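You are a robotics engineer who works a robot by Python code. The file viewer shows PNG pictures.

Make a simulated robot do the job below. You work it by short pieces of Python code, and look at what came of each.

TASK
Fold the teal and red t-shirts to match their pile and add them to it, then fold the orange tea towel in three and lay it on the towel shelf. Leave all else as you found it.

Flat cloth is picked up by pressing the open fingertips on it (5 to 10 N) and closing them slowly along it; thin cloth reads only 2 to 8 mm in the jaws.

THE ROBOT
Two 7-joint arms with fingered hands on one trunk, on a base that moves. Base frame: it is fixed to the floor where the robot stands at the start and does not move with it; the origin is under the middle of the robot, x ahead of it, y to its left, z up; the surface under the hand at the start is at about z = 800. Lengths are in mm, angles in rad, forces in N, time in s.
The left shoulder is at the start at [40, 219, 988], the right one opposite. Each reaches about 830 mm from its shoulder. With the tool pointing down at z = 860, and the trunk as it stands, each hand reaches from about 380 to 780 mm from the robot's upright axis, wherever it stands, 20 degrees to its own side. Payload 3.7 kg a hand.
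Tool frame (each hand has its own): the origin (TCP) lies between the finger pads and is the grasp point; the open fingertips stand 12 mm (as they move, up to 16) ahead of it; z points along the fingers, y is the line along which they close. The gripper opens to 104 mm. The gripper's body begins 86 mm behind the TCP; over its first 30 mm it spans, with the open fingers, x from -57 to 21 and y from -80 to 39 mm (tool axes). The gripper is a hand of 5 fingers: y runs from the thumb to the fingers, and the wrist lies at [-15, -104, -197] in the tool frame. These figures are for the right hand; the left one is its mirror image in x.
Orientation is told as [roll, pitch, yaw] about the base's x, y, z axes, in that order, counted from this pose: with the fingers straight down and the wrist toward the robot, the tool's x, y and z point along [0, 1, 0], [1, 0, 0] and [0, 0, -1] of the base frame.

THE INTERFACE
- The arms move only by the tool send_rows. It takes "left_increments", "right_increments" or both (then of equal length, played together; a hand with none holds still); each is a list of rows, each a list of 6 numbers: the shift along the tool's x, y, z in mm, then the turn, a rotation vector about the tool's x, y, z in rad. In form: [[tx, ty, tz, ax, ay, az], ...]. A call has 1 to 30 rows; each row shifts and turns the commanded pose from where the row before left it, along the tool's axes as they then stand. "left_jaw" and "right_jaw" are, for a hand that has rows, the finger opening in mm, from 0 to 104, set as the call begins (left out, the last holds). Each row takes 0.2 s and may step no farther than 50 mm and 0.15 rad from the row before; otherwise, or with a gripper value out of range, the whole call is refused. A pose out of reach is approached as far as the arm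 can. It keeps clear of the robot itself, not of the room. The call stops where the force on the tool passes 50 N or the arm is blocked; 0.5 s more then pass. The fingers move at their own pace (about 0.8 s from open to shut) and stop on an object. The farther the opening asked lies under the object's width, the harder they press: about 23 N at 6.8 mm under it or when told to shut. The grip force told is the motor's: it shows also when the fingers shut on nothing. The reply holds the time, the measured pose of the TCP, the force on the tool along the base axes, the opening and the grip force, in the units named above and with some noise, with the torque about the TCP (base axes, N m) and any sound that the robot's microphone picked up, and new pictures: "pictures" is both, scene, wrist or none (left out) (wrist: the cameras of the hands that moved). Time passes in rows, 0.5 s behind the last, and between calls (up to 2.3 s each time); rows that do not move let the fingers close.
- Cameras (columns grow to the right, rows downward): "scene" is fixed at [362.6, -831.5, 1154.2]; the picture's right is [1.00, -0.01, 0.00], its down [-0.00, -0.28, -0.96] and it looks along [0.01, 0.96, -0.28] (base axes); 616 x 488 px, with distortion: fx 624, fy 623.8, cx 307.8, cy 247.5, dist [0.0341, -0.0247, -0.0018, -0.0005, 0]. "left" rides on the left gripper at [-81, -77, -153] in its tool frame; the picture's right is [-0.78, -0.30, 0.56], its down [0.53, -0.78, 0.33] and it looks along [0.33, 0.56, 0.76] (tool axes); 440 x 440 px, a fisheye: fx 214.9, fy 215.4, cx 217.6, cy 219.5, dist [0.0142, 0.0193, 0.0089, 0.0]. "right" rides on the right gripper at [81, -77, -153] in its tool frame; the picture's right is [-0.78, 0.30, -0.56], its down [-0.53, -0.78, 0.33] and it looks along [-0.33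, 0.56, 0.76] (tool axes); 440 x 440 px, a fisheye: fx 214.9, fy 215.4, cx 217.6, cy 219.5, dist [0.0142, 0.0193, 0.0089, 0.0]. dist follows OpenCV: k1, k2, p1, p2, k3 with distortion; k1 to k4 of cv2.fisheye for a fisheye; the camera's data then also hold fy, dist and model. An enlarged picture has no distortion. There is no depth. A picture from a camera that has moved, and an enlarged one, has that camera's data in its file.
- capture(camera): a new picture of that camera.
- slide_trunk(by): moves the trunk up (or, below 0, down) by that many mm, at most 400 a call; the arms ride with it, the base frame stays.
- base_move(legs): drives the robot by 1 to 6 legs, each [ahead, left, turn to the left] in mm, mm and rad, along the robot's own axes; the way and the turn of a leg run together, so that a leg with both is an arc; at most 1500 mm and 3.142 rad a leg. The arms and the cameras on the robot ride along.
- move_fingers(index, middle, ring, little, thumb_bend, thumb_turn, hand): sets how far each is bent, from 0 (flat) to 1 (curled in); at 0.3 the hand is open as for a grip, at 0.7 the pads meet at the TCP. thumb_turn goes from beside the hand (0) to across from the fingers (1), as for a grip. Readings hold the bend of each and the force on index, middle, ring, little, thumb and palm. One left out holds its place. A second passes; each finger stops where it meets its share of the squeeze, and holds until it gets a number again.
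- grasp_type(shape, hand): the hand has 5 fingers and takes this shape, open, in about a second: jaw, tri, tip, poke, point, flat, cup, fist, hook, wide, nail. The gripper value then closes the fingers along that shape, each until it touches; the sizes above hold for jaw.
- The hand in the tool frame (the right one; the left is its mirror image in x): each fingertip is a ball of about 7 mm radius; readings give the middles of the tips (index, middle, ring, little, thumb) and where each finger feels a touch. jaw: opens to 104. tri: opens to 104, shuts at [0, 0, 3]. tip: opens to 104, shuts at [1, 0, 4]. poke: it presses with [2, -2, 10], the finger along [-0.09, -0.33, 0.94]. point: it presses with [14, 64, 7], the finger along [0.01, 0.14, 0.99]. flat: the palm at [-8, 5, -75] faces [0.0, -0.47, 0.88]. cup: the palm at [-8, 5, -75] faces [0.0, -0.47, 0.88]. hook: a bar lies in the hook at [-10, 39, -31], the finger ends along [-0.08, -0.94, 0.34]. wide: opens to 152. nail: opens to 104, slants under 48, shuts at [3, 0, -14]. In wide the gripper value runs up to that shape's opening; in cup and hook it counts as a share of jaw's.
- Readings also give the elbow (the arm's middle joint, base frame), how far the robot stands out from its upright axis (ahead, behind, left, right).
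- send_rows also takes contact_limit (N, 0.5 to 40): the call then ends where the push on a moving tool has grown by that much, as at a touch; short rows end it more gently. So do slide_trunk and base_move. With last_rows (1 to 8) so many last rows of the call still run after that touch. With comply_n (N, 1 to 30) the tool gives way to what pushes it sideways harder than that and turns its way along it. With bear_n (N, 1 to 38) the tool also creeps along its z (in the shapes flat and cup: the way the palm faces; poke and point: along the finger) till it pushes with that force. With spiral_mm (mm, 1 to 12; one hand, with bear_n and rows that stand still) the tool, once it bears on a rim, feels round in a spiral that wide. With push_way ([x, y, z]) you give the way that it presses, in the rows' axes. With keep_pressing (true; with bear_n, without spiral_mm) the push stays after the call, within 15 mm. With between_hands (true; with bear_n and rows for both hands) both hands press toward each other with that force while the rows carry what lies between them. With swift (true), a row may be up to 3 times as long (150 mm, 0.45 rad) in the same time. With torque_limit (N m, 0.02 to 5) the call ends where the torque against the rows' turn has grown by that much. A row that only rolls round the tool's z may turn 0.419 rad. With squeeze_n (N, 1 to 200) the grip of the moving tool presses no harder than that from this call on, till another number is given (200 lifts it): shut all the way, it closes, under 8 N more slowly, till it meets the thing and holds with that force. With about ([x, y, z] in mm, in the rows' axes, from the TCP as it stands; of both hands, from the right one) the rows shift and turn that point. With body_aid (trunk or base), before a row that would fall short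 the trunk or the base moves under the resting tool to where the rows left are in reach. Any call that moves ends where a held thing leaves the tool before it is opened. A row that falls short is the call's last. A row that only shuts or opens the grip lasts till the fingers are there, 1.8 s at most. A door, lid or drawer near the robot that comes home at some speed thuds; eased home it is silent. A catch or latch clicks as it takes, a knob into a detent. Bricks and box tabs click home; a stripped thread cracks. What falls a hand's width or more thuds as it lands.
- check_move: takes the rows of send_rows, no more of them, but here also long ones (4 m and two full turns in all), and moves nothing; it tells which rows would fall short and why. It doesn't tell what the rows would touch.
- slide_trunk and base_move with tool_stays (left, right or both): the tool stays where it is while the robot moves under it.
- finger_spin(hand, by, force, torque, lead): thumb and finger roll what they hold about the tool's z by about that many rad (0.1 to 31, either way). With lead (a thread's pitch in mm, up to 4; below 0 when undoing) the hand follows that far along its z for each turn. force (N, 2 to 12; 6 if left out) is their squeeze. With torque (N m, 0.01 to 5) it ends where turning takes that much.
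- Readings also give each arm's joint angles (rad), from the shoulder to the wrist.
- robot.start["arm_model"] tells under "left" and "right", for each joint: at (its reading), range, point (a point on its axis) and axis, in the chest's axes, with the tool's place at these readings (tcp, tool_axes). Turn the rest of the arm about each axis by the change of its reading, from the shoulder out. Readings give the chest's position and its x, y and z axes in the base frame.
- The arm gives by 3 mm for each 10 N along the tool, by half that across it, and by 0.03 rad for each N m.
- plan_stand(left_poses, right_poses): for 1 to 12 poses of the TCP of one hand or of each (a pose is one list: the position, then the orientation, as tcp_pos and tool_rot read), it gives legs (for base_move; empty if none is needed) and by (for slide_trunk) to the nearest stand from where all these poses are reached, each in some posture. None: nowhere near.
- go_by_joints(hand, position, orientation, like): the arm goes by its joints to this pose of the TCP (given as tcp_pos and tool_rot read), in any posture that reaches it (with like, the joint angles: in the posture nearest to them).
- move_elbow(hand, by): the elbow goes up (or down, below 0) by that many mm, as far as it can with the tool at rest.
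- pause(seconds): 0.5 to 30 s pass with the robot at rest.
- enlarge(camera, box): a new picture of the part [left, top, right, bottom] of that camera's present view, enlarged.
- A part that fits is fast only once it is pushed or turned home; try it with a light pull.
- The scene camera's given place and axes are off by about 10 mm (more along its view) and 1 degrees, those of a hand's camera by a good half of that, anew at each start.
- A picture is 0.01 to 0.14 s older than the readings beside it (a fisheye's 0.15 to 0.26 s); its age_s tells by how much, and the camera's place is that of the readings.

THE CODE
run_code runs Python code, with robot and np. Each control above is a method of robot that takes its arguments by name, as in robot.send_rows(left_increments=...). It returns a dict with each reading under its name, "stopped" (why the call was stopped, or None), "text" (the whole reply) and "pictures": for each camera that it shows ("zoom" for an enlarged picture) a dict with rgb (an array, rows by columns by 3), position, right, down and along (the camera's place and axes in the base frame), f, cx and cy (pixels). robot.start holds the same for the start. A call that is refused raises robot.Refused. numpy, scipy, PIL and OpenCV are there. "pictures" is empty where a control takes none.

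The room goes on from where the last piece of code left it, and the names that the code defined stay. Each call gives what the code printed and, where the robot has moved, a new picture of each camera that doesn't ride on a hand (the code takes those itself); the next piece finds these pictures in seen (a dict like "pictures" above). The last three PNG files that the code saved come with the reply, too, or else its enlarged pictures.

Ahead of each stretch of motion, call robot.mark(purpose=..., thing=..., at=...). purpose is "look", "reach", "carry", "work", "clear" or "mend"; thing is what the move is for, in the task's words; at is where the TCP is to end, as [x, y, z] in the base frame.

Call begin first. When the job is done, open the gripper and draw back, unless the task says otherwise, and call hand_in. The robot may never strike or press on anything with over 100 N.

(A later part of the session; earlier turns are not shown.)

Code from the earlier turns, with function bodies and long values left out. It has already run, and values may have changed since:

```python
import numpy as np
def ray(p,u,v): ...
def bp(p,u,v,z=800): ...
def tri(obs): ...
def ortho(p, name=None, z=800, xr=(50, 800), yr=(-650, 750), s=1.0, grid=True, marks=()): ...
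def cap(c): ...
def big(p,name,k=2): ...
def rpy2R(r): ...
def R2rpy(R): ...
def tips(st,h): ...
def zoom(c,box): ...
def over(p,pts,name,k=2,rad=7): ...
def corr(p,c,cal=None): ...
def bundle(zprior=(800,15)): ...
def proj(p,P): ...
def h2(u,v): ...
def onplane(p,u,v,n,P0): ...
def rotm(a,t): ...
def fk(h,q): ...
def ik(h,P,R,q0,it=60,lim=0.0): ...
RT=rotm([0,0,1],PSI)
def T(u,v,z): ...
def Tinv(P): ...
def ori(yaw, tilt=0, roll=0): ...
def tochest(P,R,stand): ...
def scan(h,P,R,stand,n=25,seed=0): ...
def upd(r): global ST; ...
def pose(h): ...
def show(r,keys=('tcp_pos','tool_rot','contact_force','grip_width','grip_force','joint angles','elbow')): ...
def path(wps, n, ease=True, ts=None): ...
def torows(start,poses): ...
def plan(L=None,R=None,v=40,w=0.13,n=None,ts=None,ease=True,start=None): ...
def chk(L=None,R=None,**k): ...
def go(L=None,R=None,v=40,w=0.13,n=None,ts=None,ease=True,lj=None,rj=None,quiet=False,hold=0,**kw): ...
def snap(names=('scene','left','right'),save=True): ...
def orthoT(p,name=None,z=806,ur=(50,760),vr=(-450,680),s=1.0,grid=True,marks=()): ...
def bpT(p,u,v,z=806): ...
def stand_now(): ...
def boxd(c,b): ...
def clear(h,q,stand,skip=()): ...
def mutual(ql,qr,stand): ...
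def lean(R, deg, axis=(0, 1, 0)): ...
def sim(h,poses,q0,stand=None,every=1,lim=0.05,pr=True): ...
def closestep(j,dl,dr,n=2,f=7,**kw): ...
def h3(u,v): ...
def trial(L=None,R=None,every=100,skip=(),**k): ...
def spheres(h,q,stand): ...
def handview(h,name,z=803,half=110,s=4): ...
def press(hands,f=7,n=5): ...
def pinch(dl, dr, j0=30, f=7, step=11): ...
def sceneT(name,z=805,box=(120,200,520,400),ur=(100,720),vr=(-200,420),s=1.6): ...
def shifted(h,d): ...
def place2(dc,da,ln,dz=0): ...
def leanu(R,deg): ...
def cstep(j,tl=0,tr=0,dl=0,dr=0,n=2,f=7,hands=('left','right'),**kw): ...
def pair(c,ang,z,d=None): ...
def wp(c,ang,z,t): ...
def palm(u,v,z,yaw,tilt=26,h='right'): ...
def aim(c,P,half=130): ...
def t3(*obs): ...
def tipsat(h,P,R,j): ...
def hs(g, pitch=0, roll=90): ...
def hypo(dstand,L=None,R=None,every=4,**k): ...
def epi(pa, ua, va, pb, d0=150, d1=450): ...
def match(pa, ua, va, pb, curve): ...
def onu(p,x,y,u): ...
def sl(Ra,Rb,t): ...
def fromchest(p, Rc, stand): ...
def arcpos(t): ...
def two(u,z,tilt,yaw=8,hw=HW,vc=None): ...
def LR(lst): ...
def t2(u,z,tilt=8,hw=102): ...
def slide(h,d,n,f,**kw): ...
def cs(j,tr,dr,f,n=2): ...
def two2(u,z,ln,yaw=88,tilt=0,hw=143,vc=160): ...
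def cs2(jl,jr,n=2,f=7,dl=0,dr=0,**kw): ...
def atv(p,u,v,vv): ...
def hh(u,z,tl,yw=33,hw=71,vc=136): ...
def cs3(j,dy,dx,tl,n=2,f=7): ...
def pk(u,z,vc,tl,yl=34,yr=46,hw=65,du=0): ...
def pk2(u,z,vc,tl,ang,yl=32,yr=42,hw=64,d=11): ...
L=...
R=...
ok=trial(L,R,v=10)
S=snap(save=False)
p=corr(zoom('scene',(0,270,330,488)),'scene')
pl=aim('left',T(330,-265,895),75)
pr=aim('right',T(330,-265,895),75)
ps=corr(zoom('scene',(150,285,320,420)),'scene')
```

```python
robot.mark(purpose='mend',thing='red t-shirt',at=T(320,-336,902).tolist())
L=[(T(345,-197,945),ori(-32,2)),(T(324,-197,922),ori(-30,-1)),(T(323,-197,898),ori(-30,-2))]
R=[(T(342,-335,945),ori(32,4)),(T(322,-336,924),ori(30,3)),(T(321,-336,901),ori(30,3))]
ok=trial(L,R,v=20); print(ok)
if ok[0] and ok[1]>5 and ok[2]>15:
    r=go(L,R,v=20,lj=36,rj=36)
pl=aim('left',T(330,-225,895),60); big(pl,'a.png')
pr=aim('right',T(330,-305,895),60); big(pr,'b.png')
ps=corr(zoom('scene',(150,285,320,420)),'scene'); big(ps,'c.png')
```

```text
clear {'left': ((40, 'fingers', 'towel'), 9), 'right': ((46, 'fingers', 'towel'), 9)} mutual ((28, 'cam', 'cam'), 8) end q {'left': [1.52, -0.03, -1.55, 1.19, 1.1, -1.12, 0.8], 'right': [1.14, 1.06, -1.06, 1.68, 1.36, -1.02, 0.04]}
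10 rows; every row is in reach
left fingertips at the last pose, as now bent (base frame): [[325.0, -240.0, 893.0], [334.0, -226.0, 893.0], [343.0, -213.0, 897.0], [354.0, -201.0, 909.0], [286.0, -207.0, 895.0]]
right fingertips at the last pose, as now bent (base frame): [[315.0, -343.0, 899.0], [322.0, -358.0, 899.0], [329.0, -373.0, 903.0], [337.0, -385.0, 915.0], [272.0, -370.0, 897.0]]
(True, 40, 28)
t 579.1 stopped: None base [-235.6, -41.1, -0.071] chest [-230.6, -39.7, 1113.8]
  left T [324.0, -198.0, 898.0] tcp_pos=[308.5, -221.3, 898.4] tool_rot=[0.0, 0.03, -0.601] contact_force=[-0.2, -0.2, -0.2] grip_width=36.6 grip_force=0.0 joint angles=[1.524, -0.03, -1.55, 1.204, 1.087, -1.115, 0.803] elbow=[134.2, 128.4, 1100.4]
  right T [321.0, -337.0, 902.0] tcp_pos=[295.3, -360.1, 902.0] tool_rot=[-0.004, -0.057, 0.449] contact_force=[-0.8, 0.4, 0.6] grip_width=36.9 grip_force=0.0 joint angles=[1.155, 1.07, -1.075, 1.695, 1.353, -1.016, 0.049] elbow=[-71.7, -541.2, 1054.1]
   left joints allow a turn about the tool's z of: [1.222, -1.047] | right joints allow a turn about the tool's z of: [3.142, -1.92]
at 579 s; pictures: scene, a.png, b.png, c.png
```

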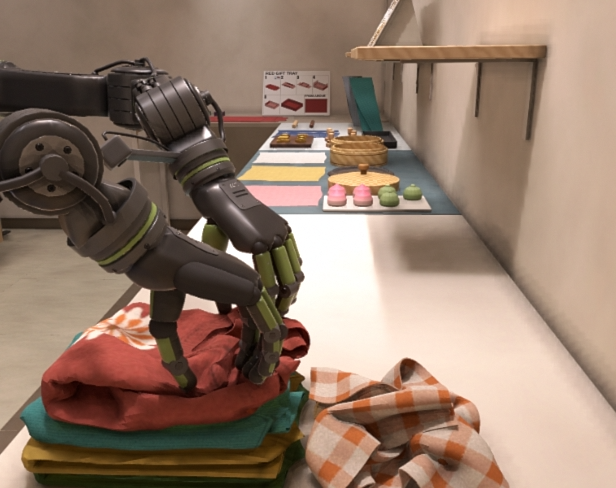

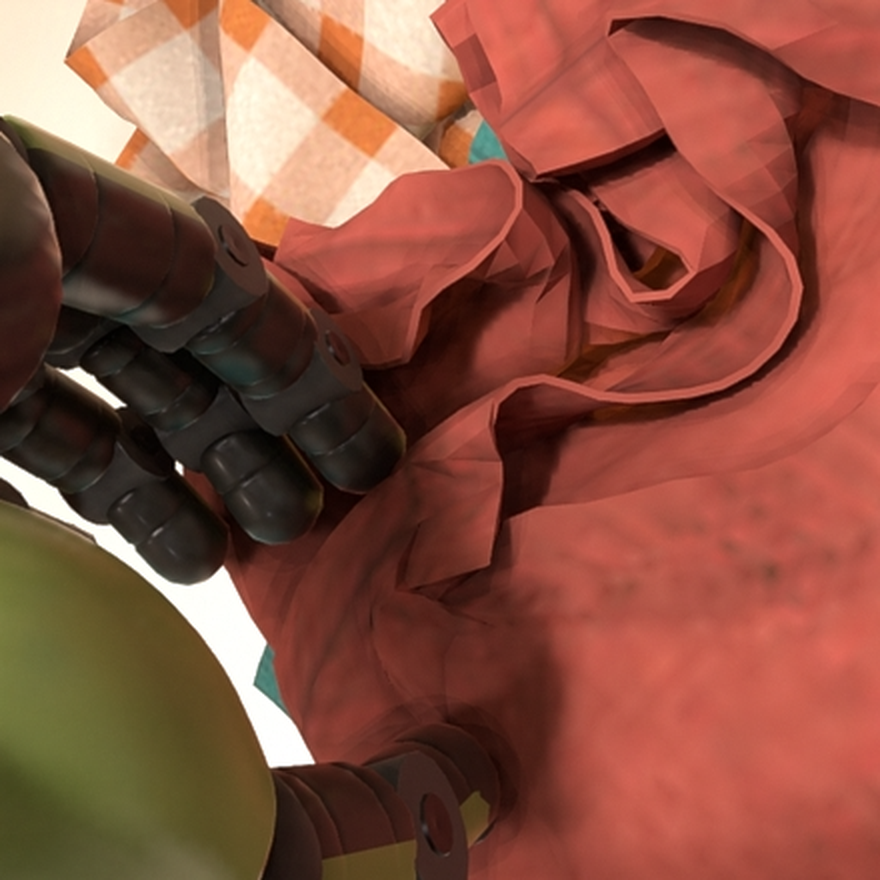

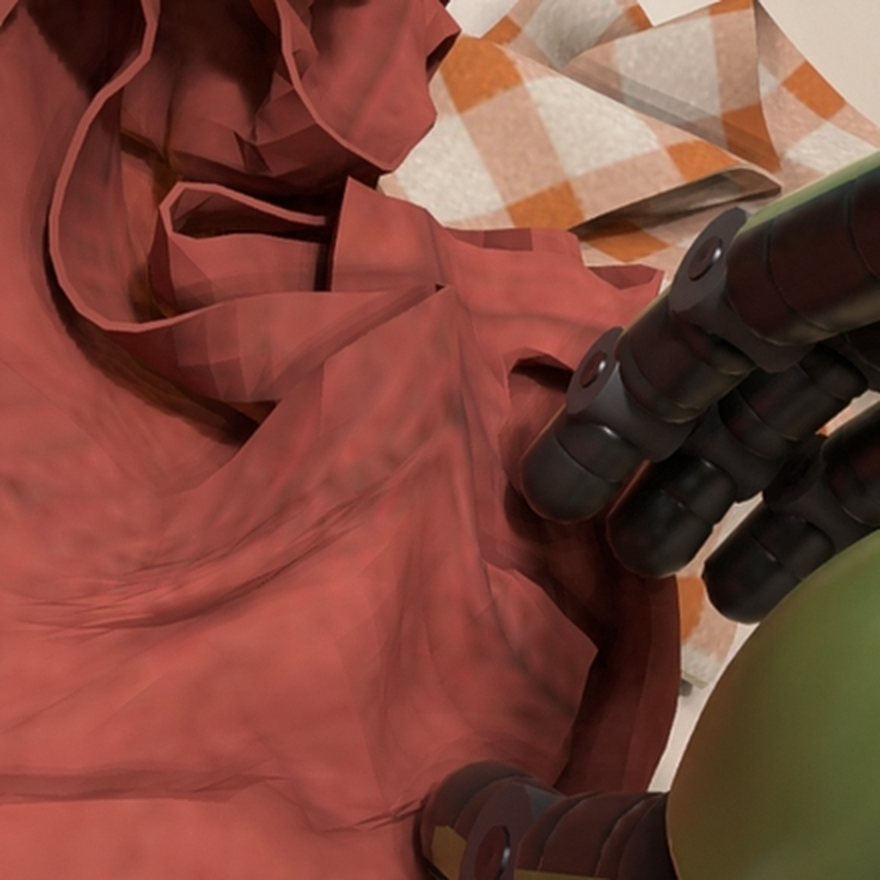

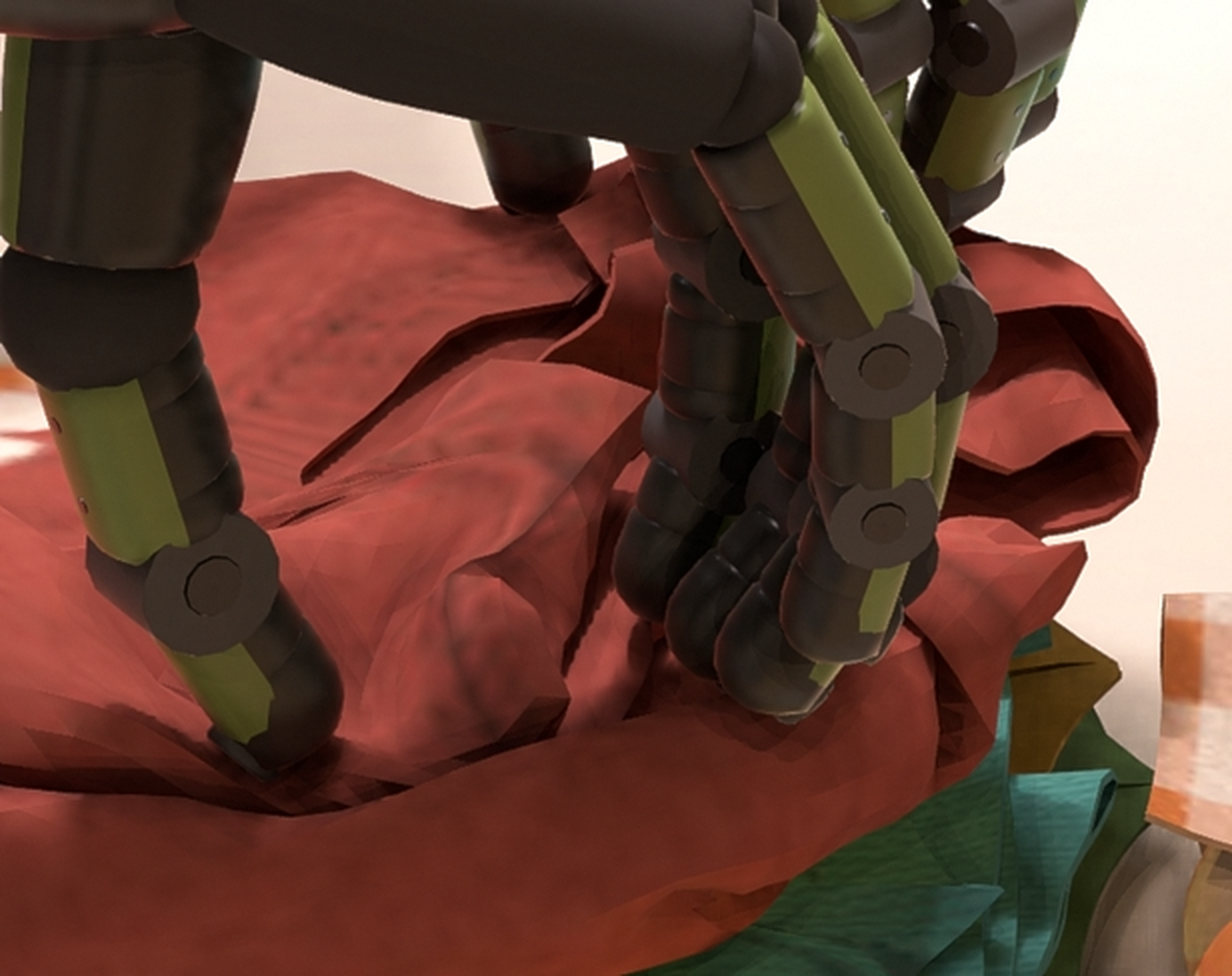

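```python
def js(jl,jr,dl=(0,0,0),dr=(0,0,0),n=2,**kw):
    a={}
    if jl is not None: a.update(left_increments=[[dl[0]/n,dl[1]/n,dl[2]/n,0,0,0]]*n,left_jaw=jl)
    if jr is not None: a.update(right_increments=[[dr[0]/n,dr[1]/n,dr[2]/n,0,0,0]]*n,right_jaw=jr)
    r=upd(robot.send_rows(**a,**kw)); print([(h[0],np.round(Tinv(r[h+'_tcp_pos'])).tolist(),r[h+'_contact_force'],r[h+'_grip_width'],r[h+'_grip_force']) for h in ('left','right') if h+'_increments' in a],r['stopped']); return r
js(24,24,(0,-1,4),(0,-1,4),squeeze_n=22)
js(0,0,(0,-3,1),(0,-3,1),n=4)
(PL,RL_),(PR,RR_)=pose('left'),pose('right')
go([(PL+RT@np.array([0,2,38.]),RL_)],[(PR+RT@np.array([0,-2,38.]),RR_)],v=12)
pl=aim('left',T(320,-255,905),90); big(pl,'a.png')
pr=aim('right',T(320,-275,905),90); big(pr,'b.png')
ps=corr(zoom('scene',(20,250,330,470)),'scene'); big(ps,'c.png')
```

```text
[('l', [322.0, -198.0, 893.0], [0.6, 0.8, 0.2], 21.2, 8.8), ('r', [321.0, -336.0, 896.0], [-0.3, 0.2, 0.1], 22.5, 9.7)] None
[('l', [319.0, -197.0, 893.0], [0.2, -0.6, -0.1], 7.6, 22.1), ('r', [318.0, -338.0, 896.0], [0.9, 0.1, -0.4], 3.7, 22.1)] None
t 582.9 stopped: stopped in row 5 (right hand): the held thing left the tool; the commanded pose is now the measured one base [-235.7, -41.0, -0.071] chest [-230.2, -39.9, 1113.8]
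  left T [318.0, -195.0, 915.0] tcp_pos=[303.1, -218.0, 914.7] tool_rot=[0.0, 0.03, -0.601] contact_force=[-0.3, -0.2, -0.7] grip_width=3.3 grip_force=21.8 joint angles=[1.543, -0.012, -1.52, 1.241, 1.096, -1.154, 0.805] elbow=[134.9, 131.3, 1106.5]
  right T [319.0, -340.0, 918.0] tcp_pos=[292.6, -363.1, 917.5] tool_rot=[-0.002, -0.057, 0.449] contact_force=[-0.3, -0.6, 0.4] grip_width=0.0 grip_force=21.9 joint angles=[1.175, 1.08, -1.051, 1.703, 1.375, -1.052, 0.044] elbow=[-72.2, -541.3, 1059.8]
   left joints allow a turn about the tool's z of: [1.222, -1.047] | right joints allow a turn about the tool's z of: [3.142, -2.618] | stopped in row 5 (right hand): the held thing left the tool; the commanded pose is now the measured one
at 584 s; pictures: scene, a.png, b.png, c.png
```

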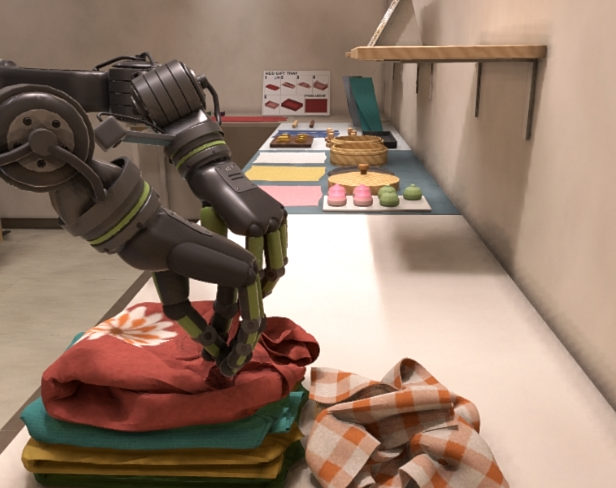

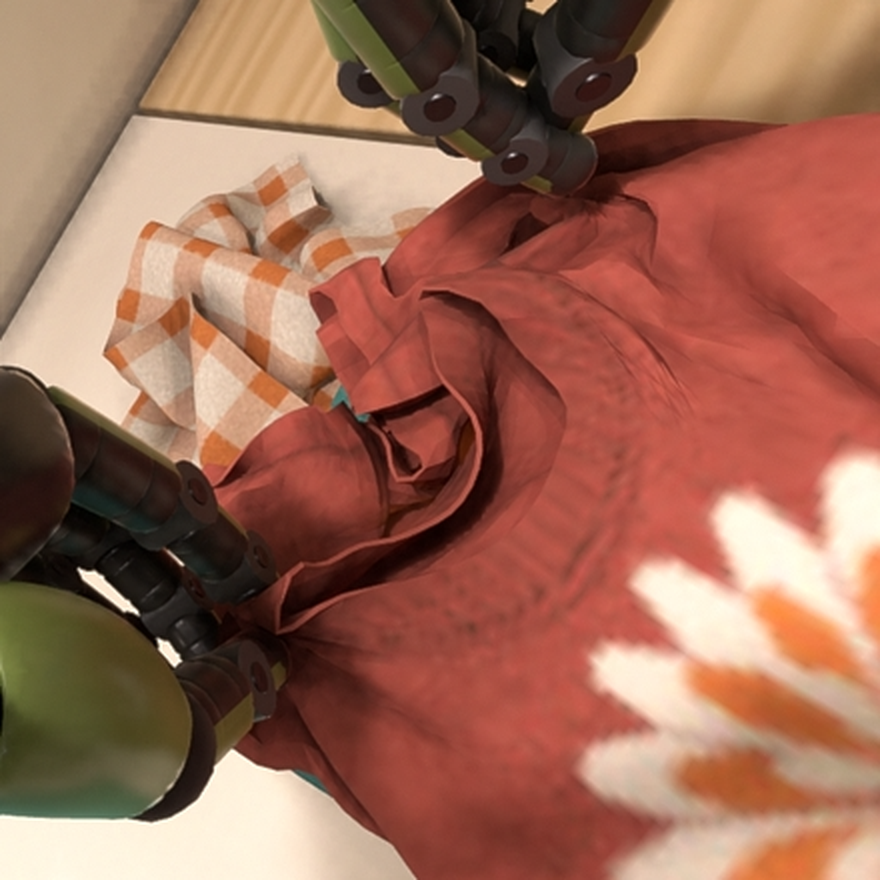

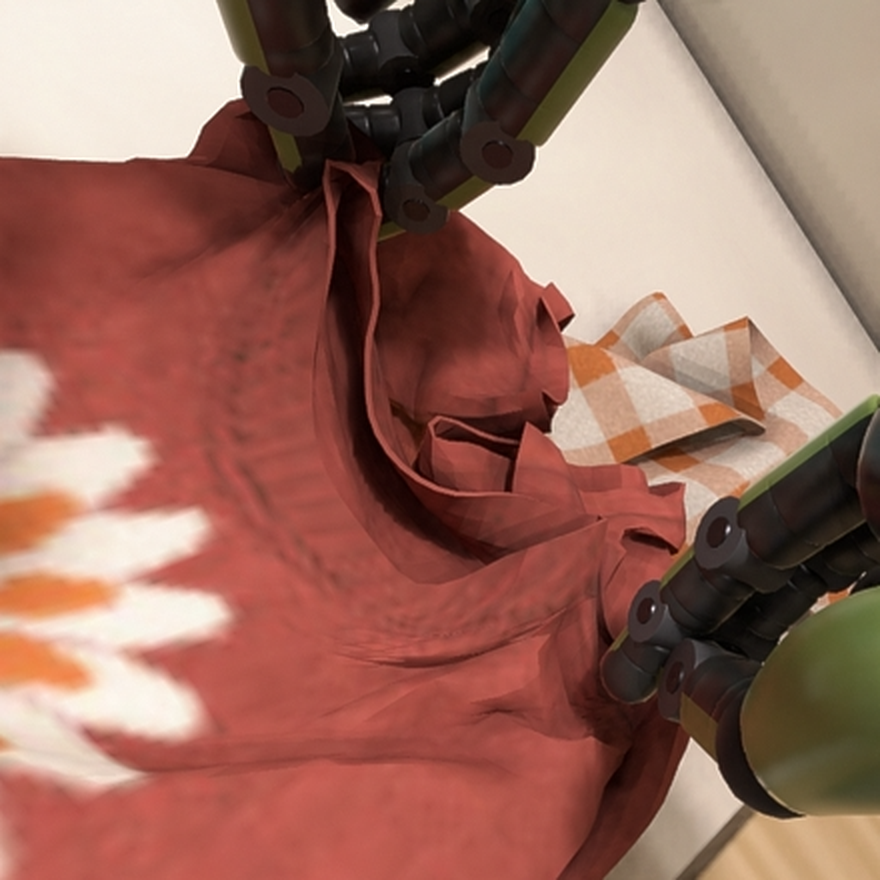

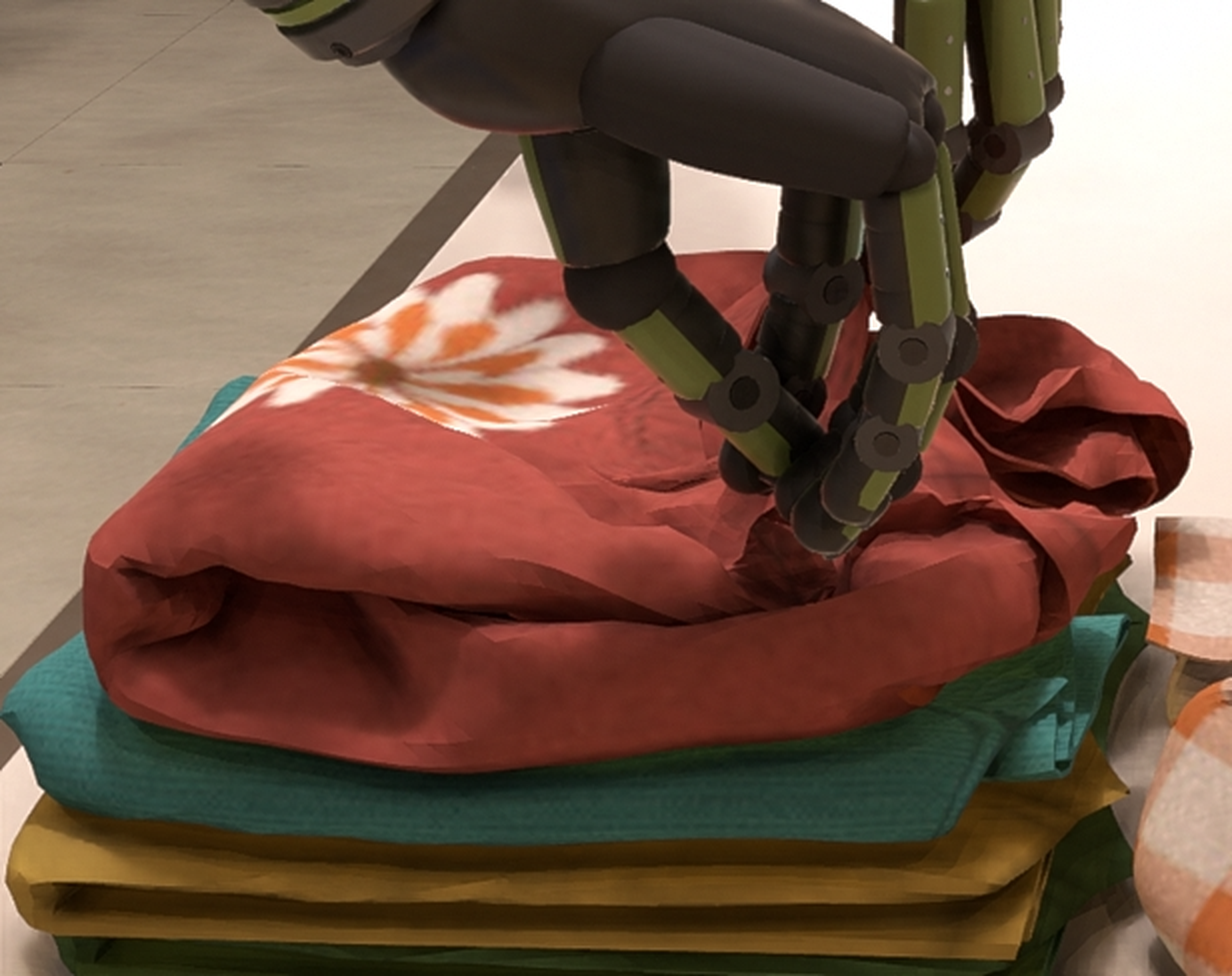

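```python
L=[(T(328,-190,965),ori(-32,2))]; R=[(T(324,-334,922),ori(32,2))]
ok=trial(L,R,v=12); print(ok)
if ok[0] and ok[1]>5 and ok[2]>15:
    r=go(L,R,v=12,rj=46)
pl=aim('left',T(320,-295,905),70); big(pl,'a.png')
pr=aim('right',T(320,-305,905),70); big(pr,'b.png')
ps=corr(zoom('scene',(130,260,330,440)),'scene'); big(ps,'c.png')
```

```text
clear {'left': ((59, 'fingers', 'towel'), 0), 'right': ((62, 'fingers', 'towel'), 0)} mutual ((36, 'cam', 'cam'), 0) end q {'left': [1.6, 0.02, -1.47, 1.26, 1.13, -1.16, 0.76], 'right': [1.2, 1.03, -1.06, 1.65, 1.4, -1.09, -0.01]}
7 rows; every row is in reach
left fingertips at the last pose, as now bent (base frame): [[317.0, -227.0, 962.0], [326.0, -209.0, 963.0], [332.0, -193.0, 966.0], [343.0, -181.0, 978.0], [312.0, -214.0, 965.0]]
right fingertips at the last pose, as now bent (base frame): [[294.0, -349.0, 920.0], [308.0, -363.0, 919.0], [314.0, -378.0, 921.0], [321.0, -391.0, 934.0], [304.0, -353.0, 924.0]]
(True, 59, 36)
t 588.7 stopped: None base [-235.6, -41.1, -0.071] chest [-230.4, -39.8, 1113.8]
  left T [328.0, -189.0, 966.0] tcp_pos=[313.4, -213.3, 965.7] tool_rot=[0.001, -0.035, -0.637] contact_force=[-0.1, 0.0, 0.8] grip_width=3.3 grip_force=22.0 joint angles=[1.6, 0.026, -1.457, 1.272, 1.117, -1.166, 0.75] elbow=[141.4, 142.1, 1125.1]
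  right T [324.0, -332.0, 921.0] tcp_pos=[298.1, -355.0, 921.3] tool_rot=[-0.002, -0.034, 0.485] contact_force=[0.1, 0.2, 0.5] grip_width=44.6 grip_force=0.0 joint angles=[1.203, 1.037, -1.052, 1.66, 1.396, -1.101, -0.003] elbow=[-58.7, -533.2, 1060.4]
   left joints allow a turn about the tool's z of: [1.222, -1.222] | right joints allow a turn about the tool's z of: [3.491, -1.745]
at 589 s; pictures: scene, a.png, b.png, c.png
```

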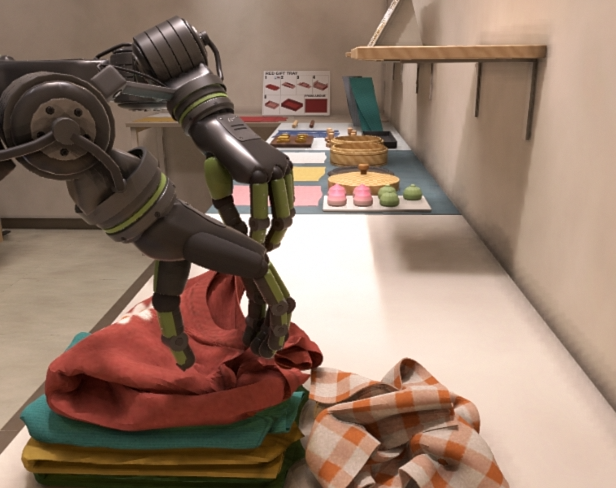

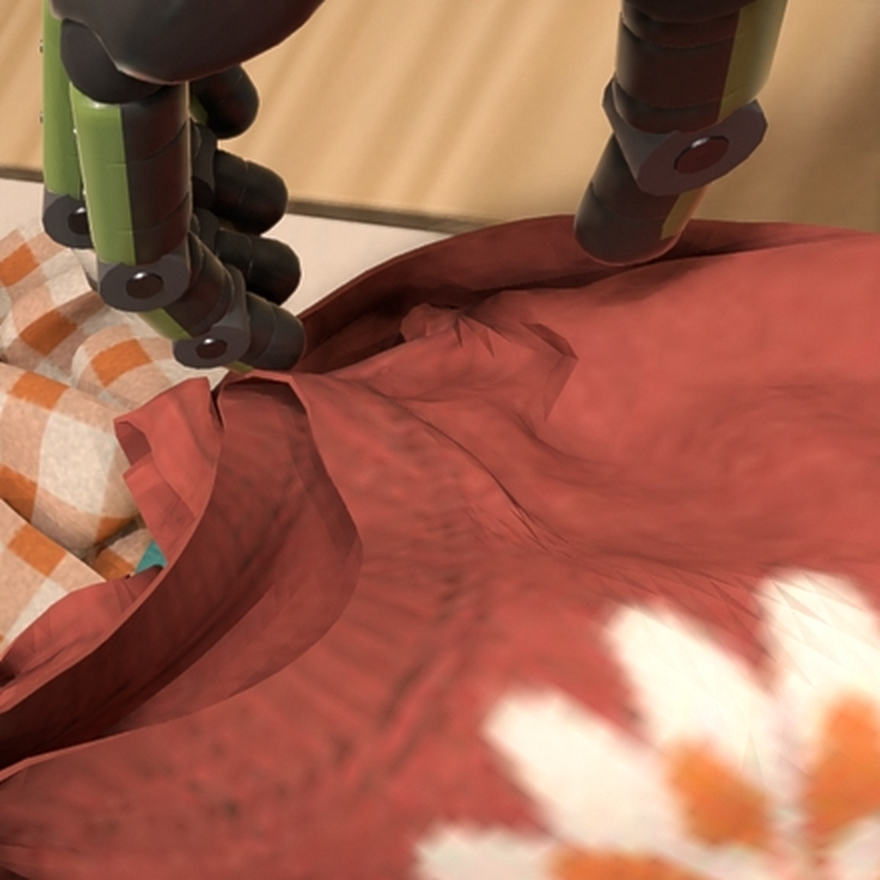

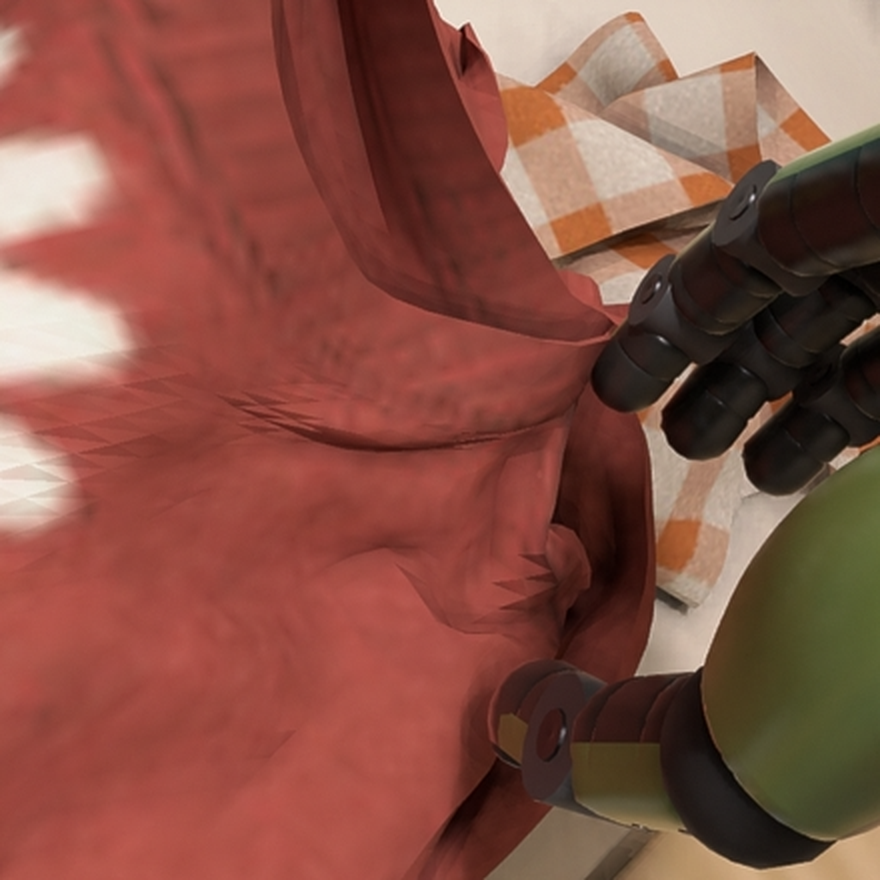

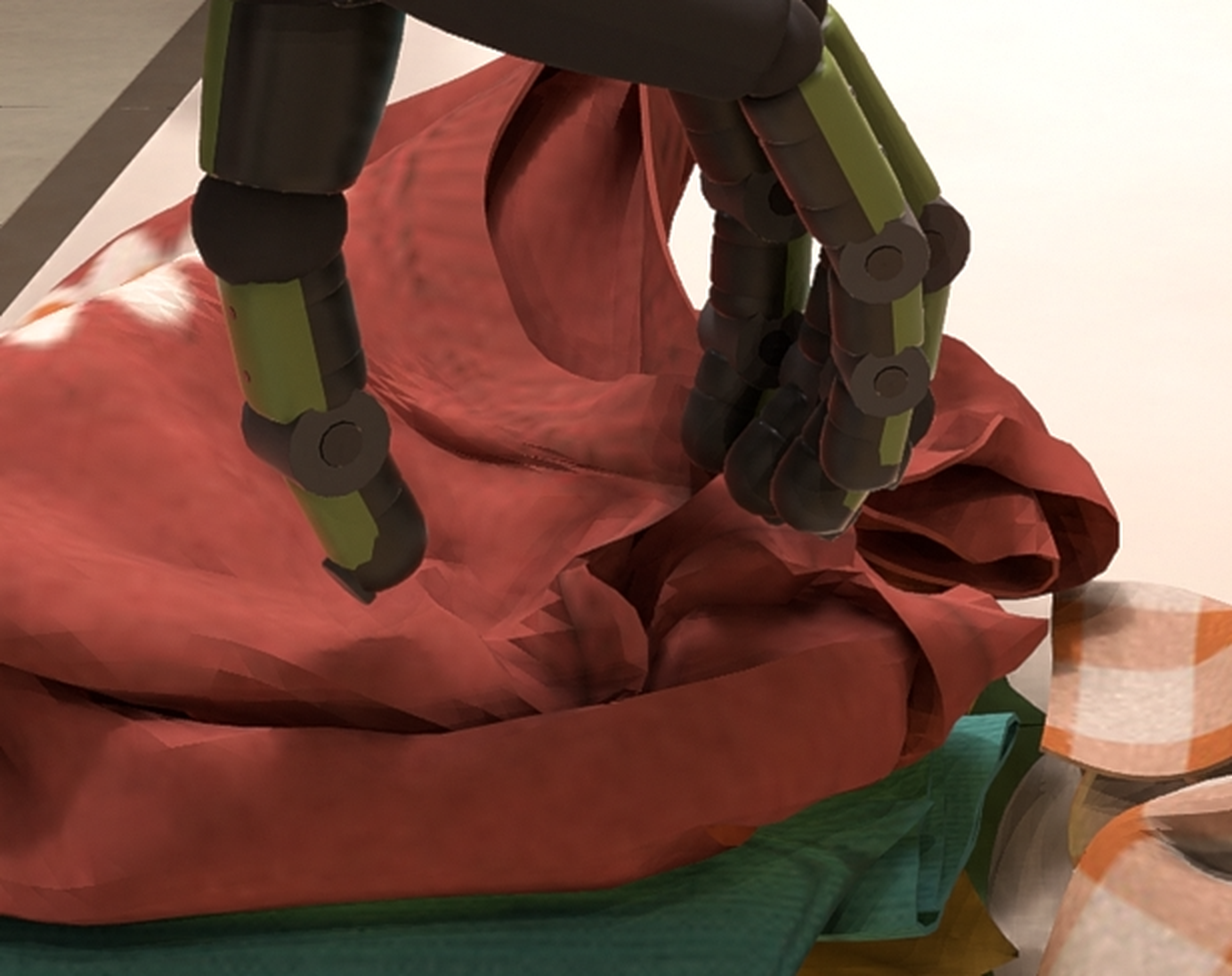

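```python
R=[(T(326,-328,910),ori(32,-3)),(T(325,-327,896),ori(32,-7))]
ok=trial(None,R,v=10); print(ok)
if ok[0] and ok[1]>5 and ok[2]>15:
    r=go(None,R,v=10,quiet=True)
    js(None,28,dr=(0,-9,1),squeeze_n=22)
    js(None,0,dr=(0,-12,0),n=4)
    PR,RR_=pose('right')
    go(None,[(T(318,-330,940),ori(32,0))],v=14)
pl=aim('left',T(320,-295,925),70); big(pl,'a.png')
pr=aim('right',T(320,-305,925),70); big(pr,'b.png')
ps=corr(zoom('scene',(100,230,330,440)),'scene'); big(ps,'c.png')
```

```text
clear {'right': ((33, 'fingers', 'towel'), 4)} mutual ((47, 'cam', 'cam'), 2) end q {'right': [1.24, 0.93, -1.12, 1.54, 1.37, -1.23, -0.0]}
5 rows; every row is in reach
right fingertips at the last pose, as now bent (base frame): [[323.0, -332.0, 889.0], [330.0, -347.0, 889.0], [340.0, -362.0, 893.0], [349.0, -374.0, 905.0], [272.0, -366.0, 898.0]]
(True, 33, 47)
[('r', [316.0, -332.0, 898.0], [-0.7, -1.1, -0.3], 28.9, 14.7)] None
[('r', [307.0, -339.0, 900.0], [-0.4, 0.2, 0.6], 8.2, 21.8)] None
t 594.3 stopped: None base [-235.6, -41.1, -0.071] chest [-230.3, -39.6, 1113.8]
  left T [329.0, -189.0, 966.0] tcp_pos=[313.7, -213.0, 965.5] tool_rot=[-0.001, -0.035, -0.636] contact_force=[-1.2, 0.0, -0.3] grip_width=3.3 grip_force=21.8 joint angles=[1.6, 0.026, -1.457, 1.272, 1.117, -1.166, 0.75] elbow=[141.4, 142.1, 1125.1]
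  right T [318.0, -331.0, 941.0] tcp_pos=[292.9, -353.7, 941.1] tool_rot=[-0.002, -0.006, 0.485] contact_force=[0.2, 0.8, -0.4] grip_width=4.2 grip_force=21.7 joint angles=[1.237, 1.025, -1.03, 1.663, 1.405, -1.183, 0.014] elbow=[-54.5, -530.9, 1064.3]
   right joints allow a turn about the tool's z of: [3.316, -1.745]
at 595 s; pictures: scene, a.png, b.png, c.png
```

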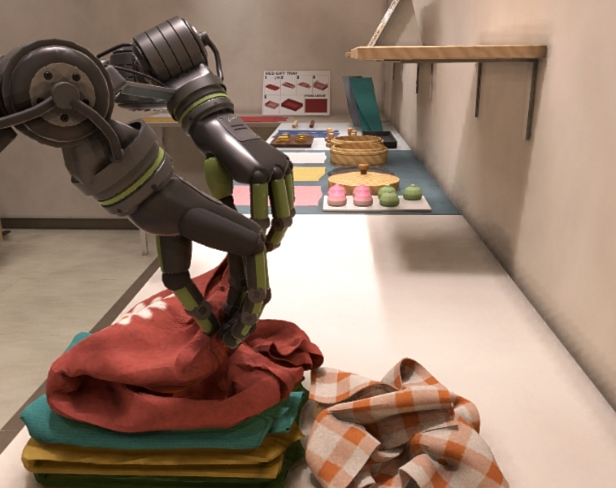

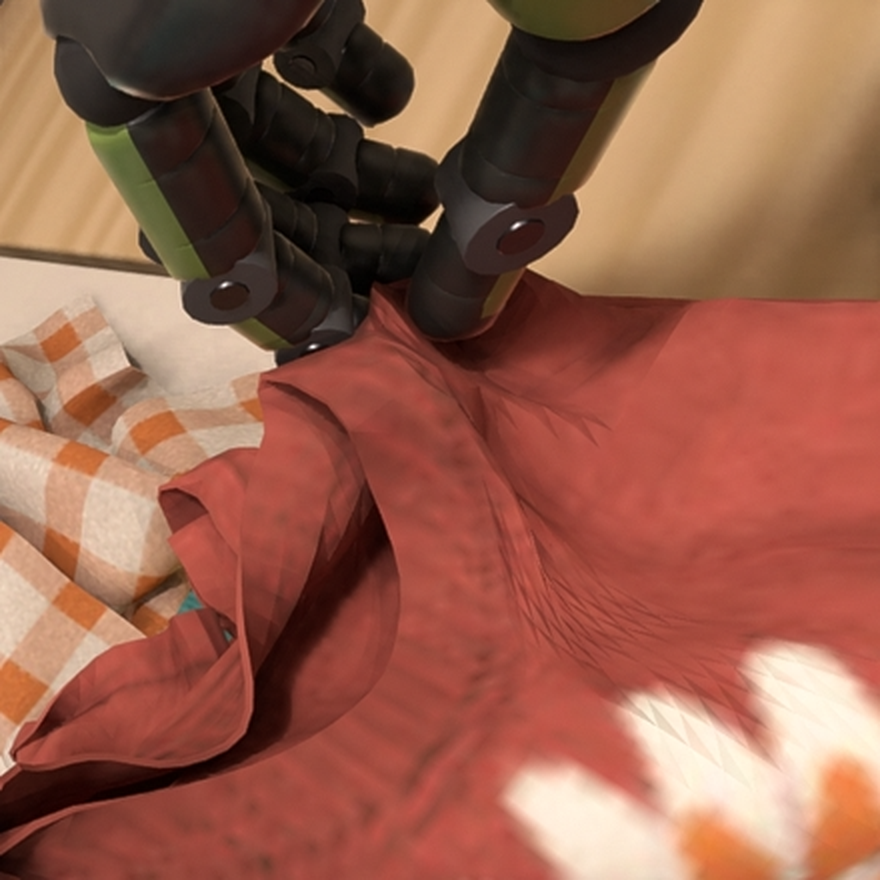

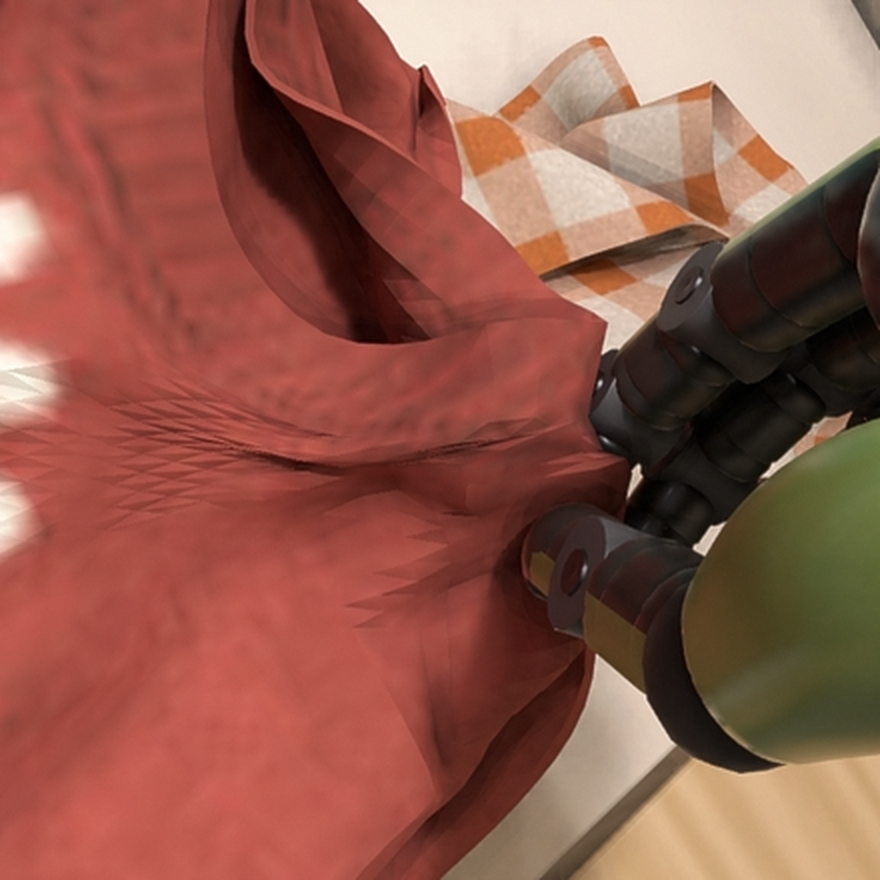

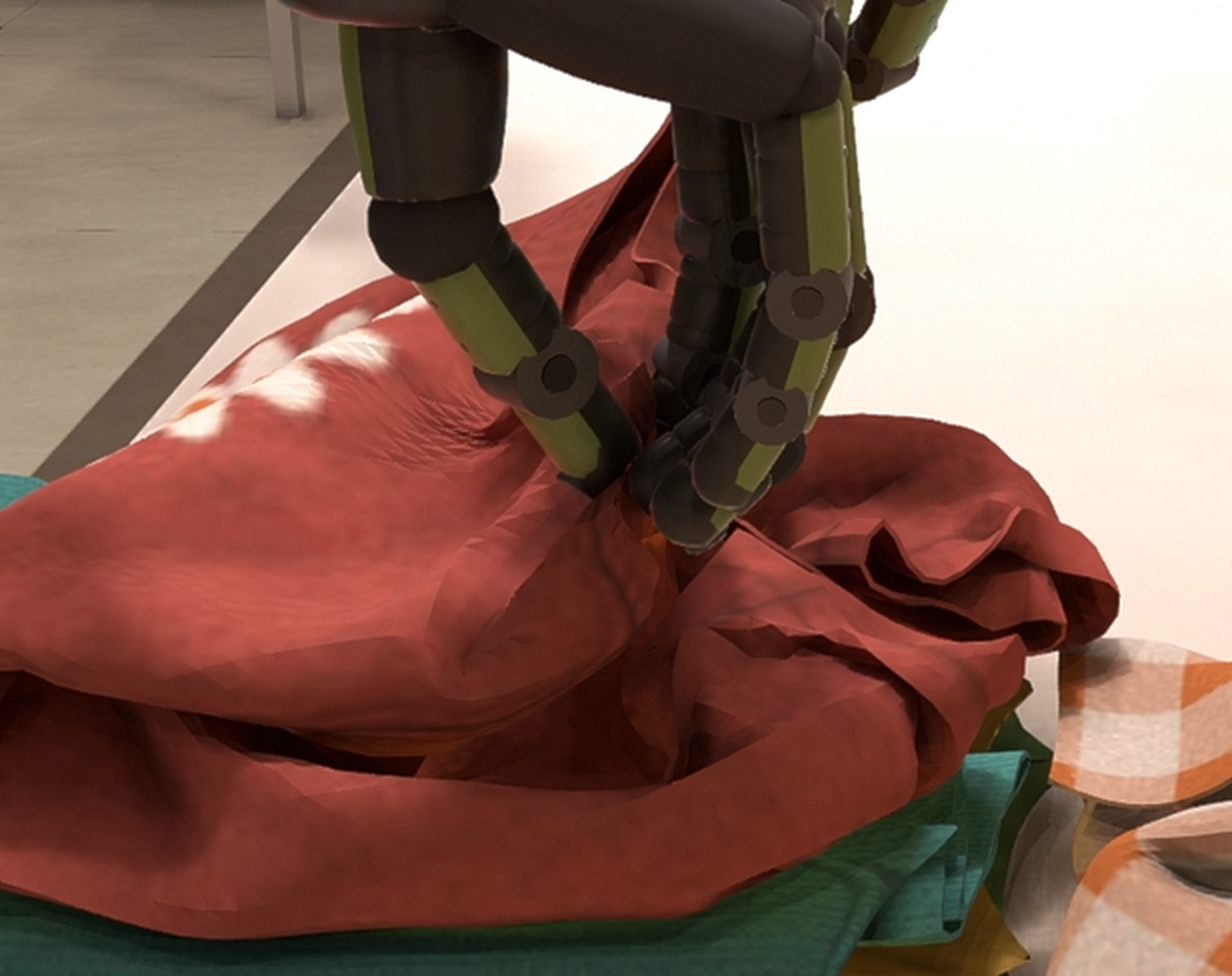

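```python
robot.mark(purpose='mend',thing='red t-shirt',at=T(270,-330,1360).tolist())
def sh(u,z,tl,vc,yw=32,hw=70): return (T(u,vc+hw,z),ori(-yw,tl)),(T(u,vc-hw,z),ori(yw,tl))
L,R=LR([sh(285,1030,12,-261),sh(255,1180,32,-258),sh(270,1360,52,-245)])
ok=trial(L,R,v=30); print(ok)
if ok[0] and ok[1]>15 and ok[2]>15:
    r=go(L,R,v=30,hold=2)
S=snap()
```

```text
clear {'left': ((108, 'fingers', 'towel'), 0), 'right': ((88, 'fingers', 'towel'), 0)} mutual ((44, 'cam', 'cam'), 0) end q {'left': [2.03, 0.21, -1.14, 1.61, 0.78, -1.13, 1.05], 'right': [1.68, 1.06, -0.64, 1.7, 1.55, -1.04, 0.18]}
17 rows; every row is in reach
left fingertips at the last pose, as now bent (base frame): [[257.0, -207.0, 1366.0], [267.0, -190.0, 1364.0], [272.0, -173.0, 1362.0], [275.0, -156.0, 1371.0], [254.0, -196.0, 1359.0]]
right fingertips at the last pose, as now bent (base frame): [[254.0, -323.0, 1366.0], [258.0, -341.0, 1362.0], [262.0, -356.0, 1361.0], [261.0, -374.0, 1370.0], [245.0, -332.0, 1357.0]]
(True, 88, 44)
t 598.5 stopped: None base [-235.6, -41.1, -0.071] chest [-230.8, -38.3, 1112.9]
  left T [269.0, -175.0, 1360.0] tcp_pos=[254.8, -194.4, 1359.9] tool_rot=[0.003, -0.913, -0.634] contact_force=[-0.7, -1.1, 0.0] grip_width=1.5 grip_force=22.2 joint angles=[2.033, 0.211, -1.134, 1.618, 0.78, -1.136, 1.054] elbow=[103.2, 209.2, 1259.5]
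  right T [271.0, -313.0, 1358.0] tcp_pos=[246.7, -332.1, 1358.2] tool_rot=[0.005, -0.904, 0.481] contact_force=[0.0, 0.3, -0.6] grip_width=3.9 grip_force=21.9 joint angles=[1.709, 1.066, -0.67, 1.698, 1.562, -1.035, 0.18] elbow=[-67.4, -541.4, 1150.5]
   left joints allow a turn about the tool's z of: [1.92, -1.571] | right joints allow a turn about the tool's z of: [3.142, -1.745]
at 600 s; pictures: scene, scene.png, left.png, right.png
```

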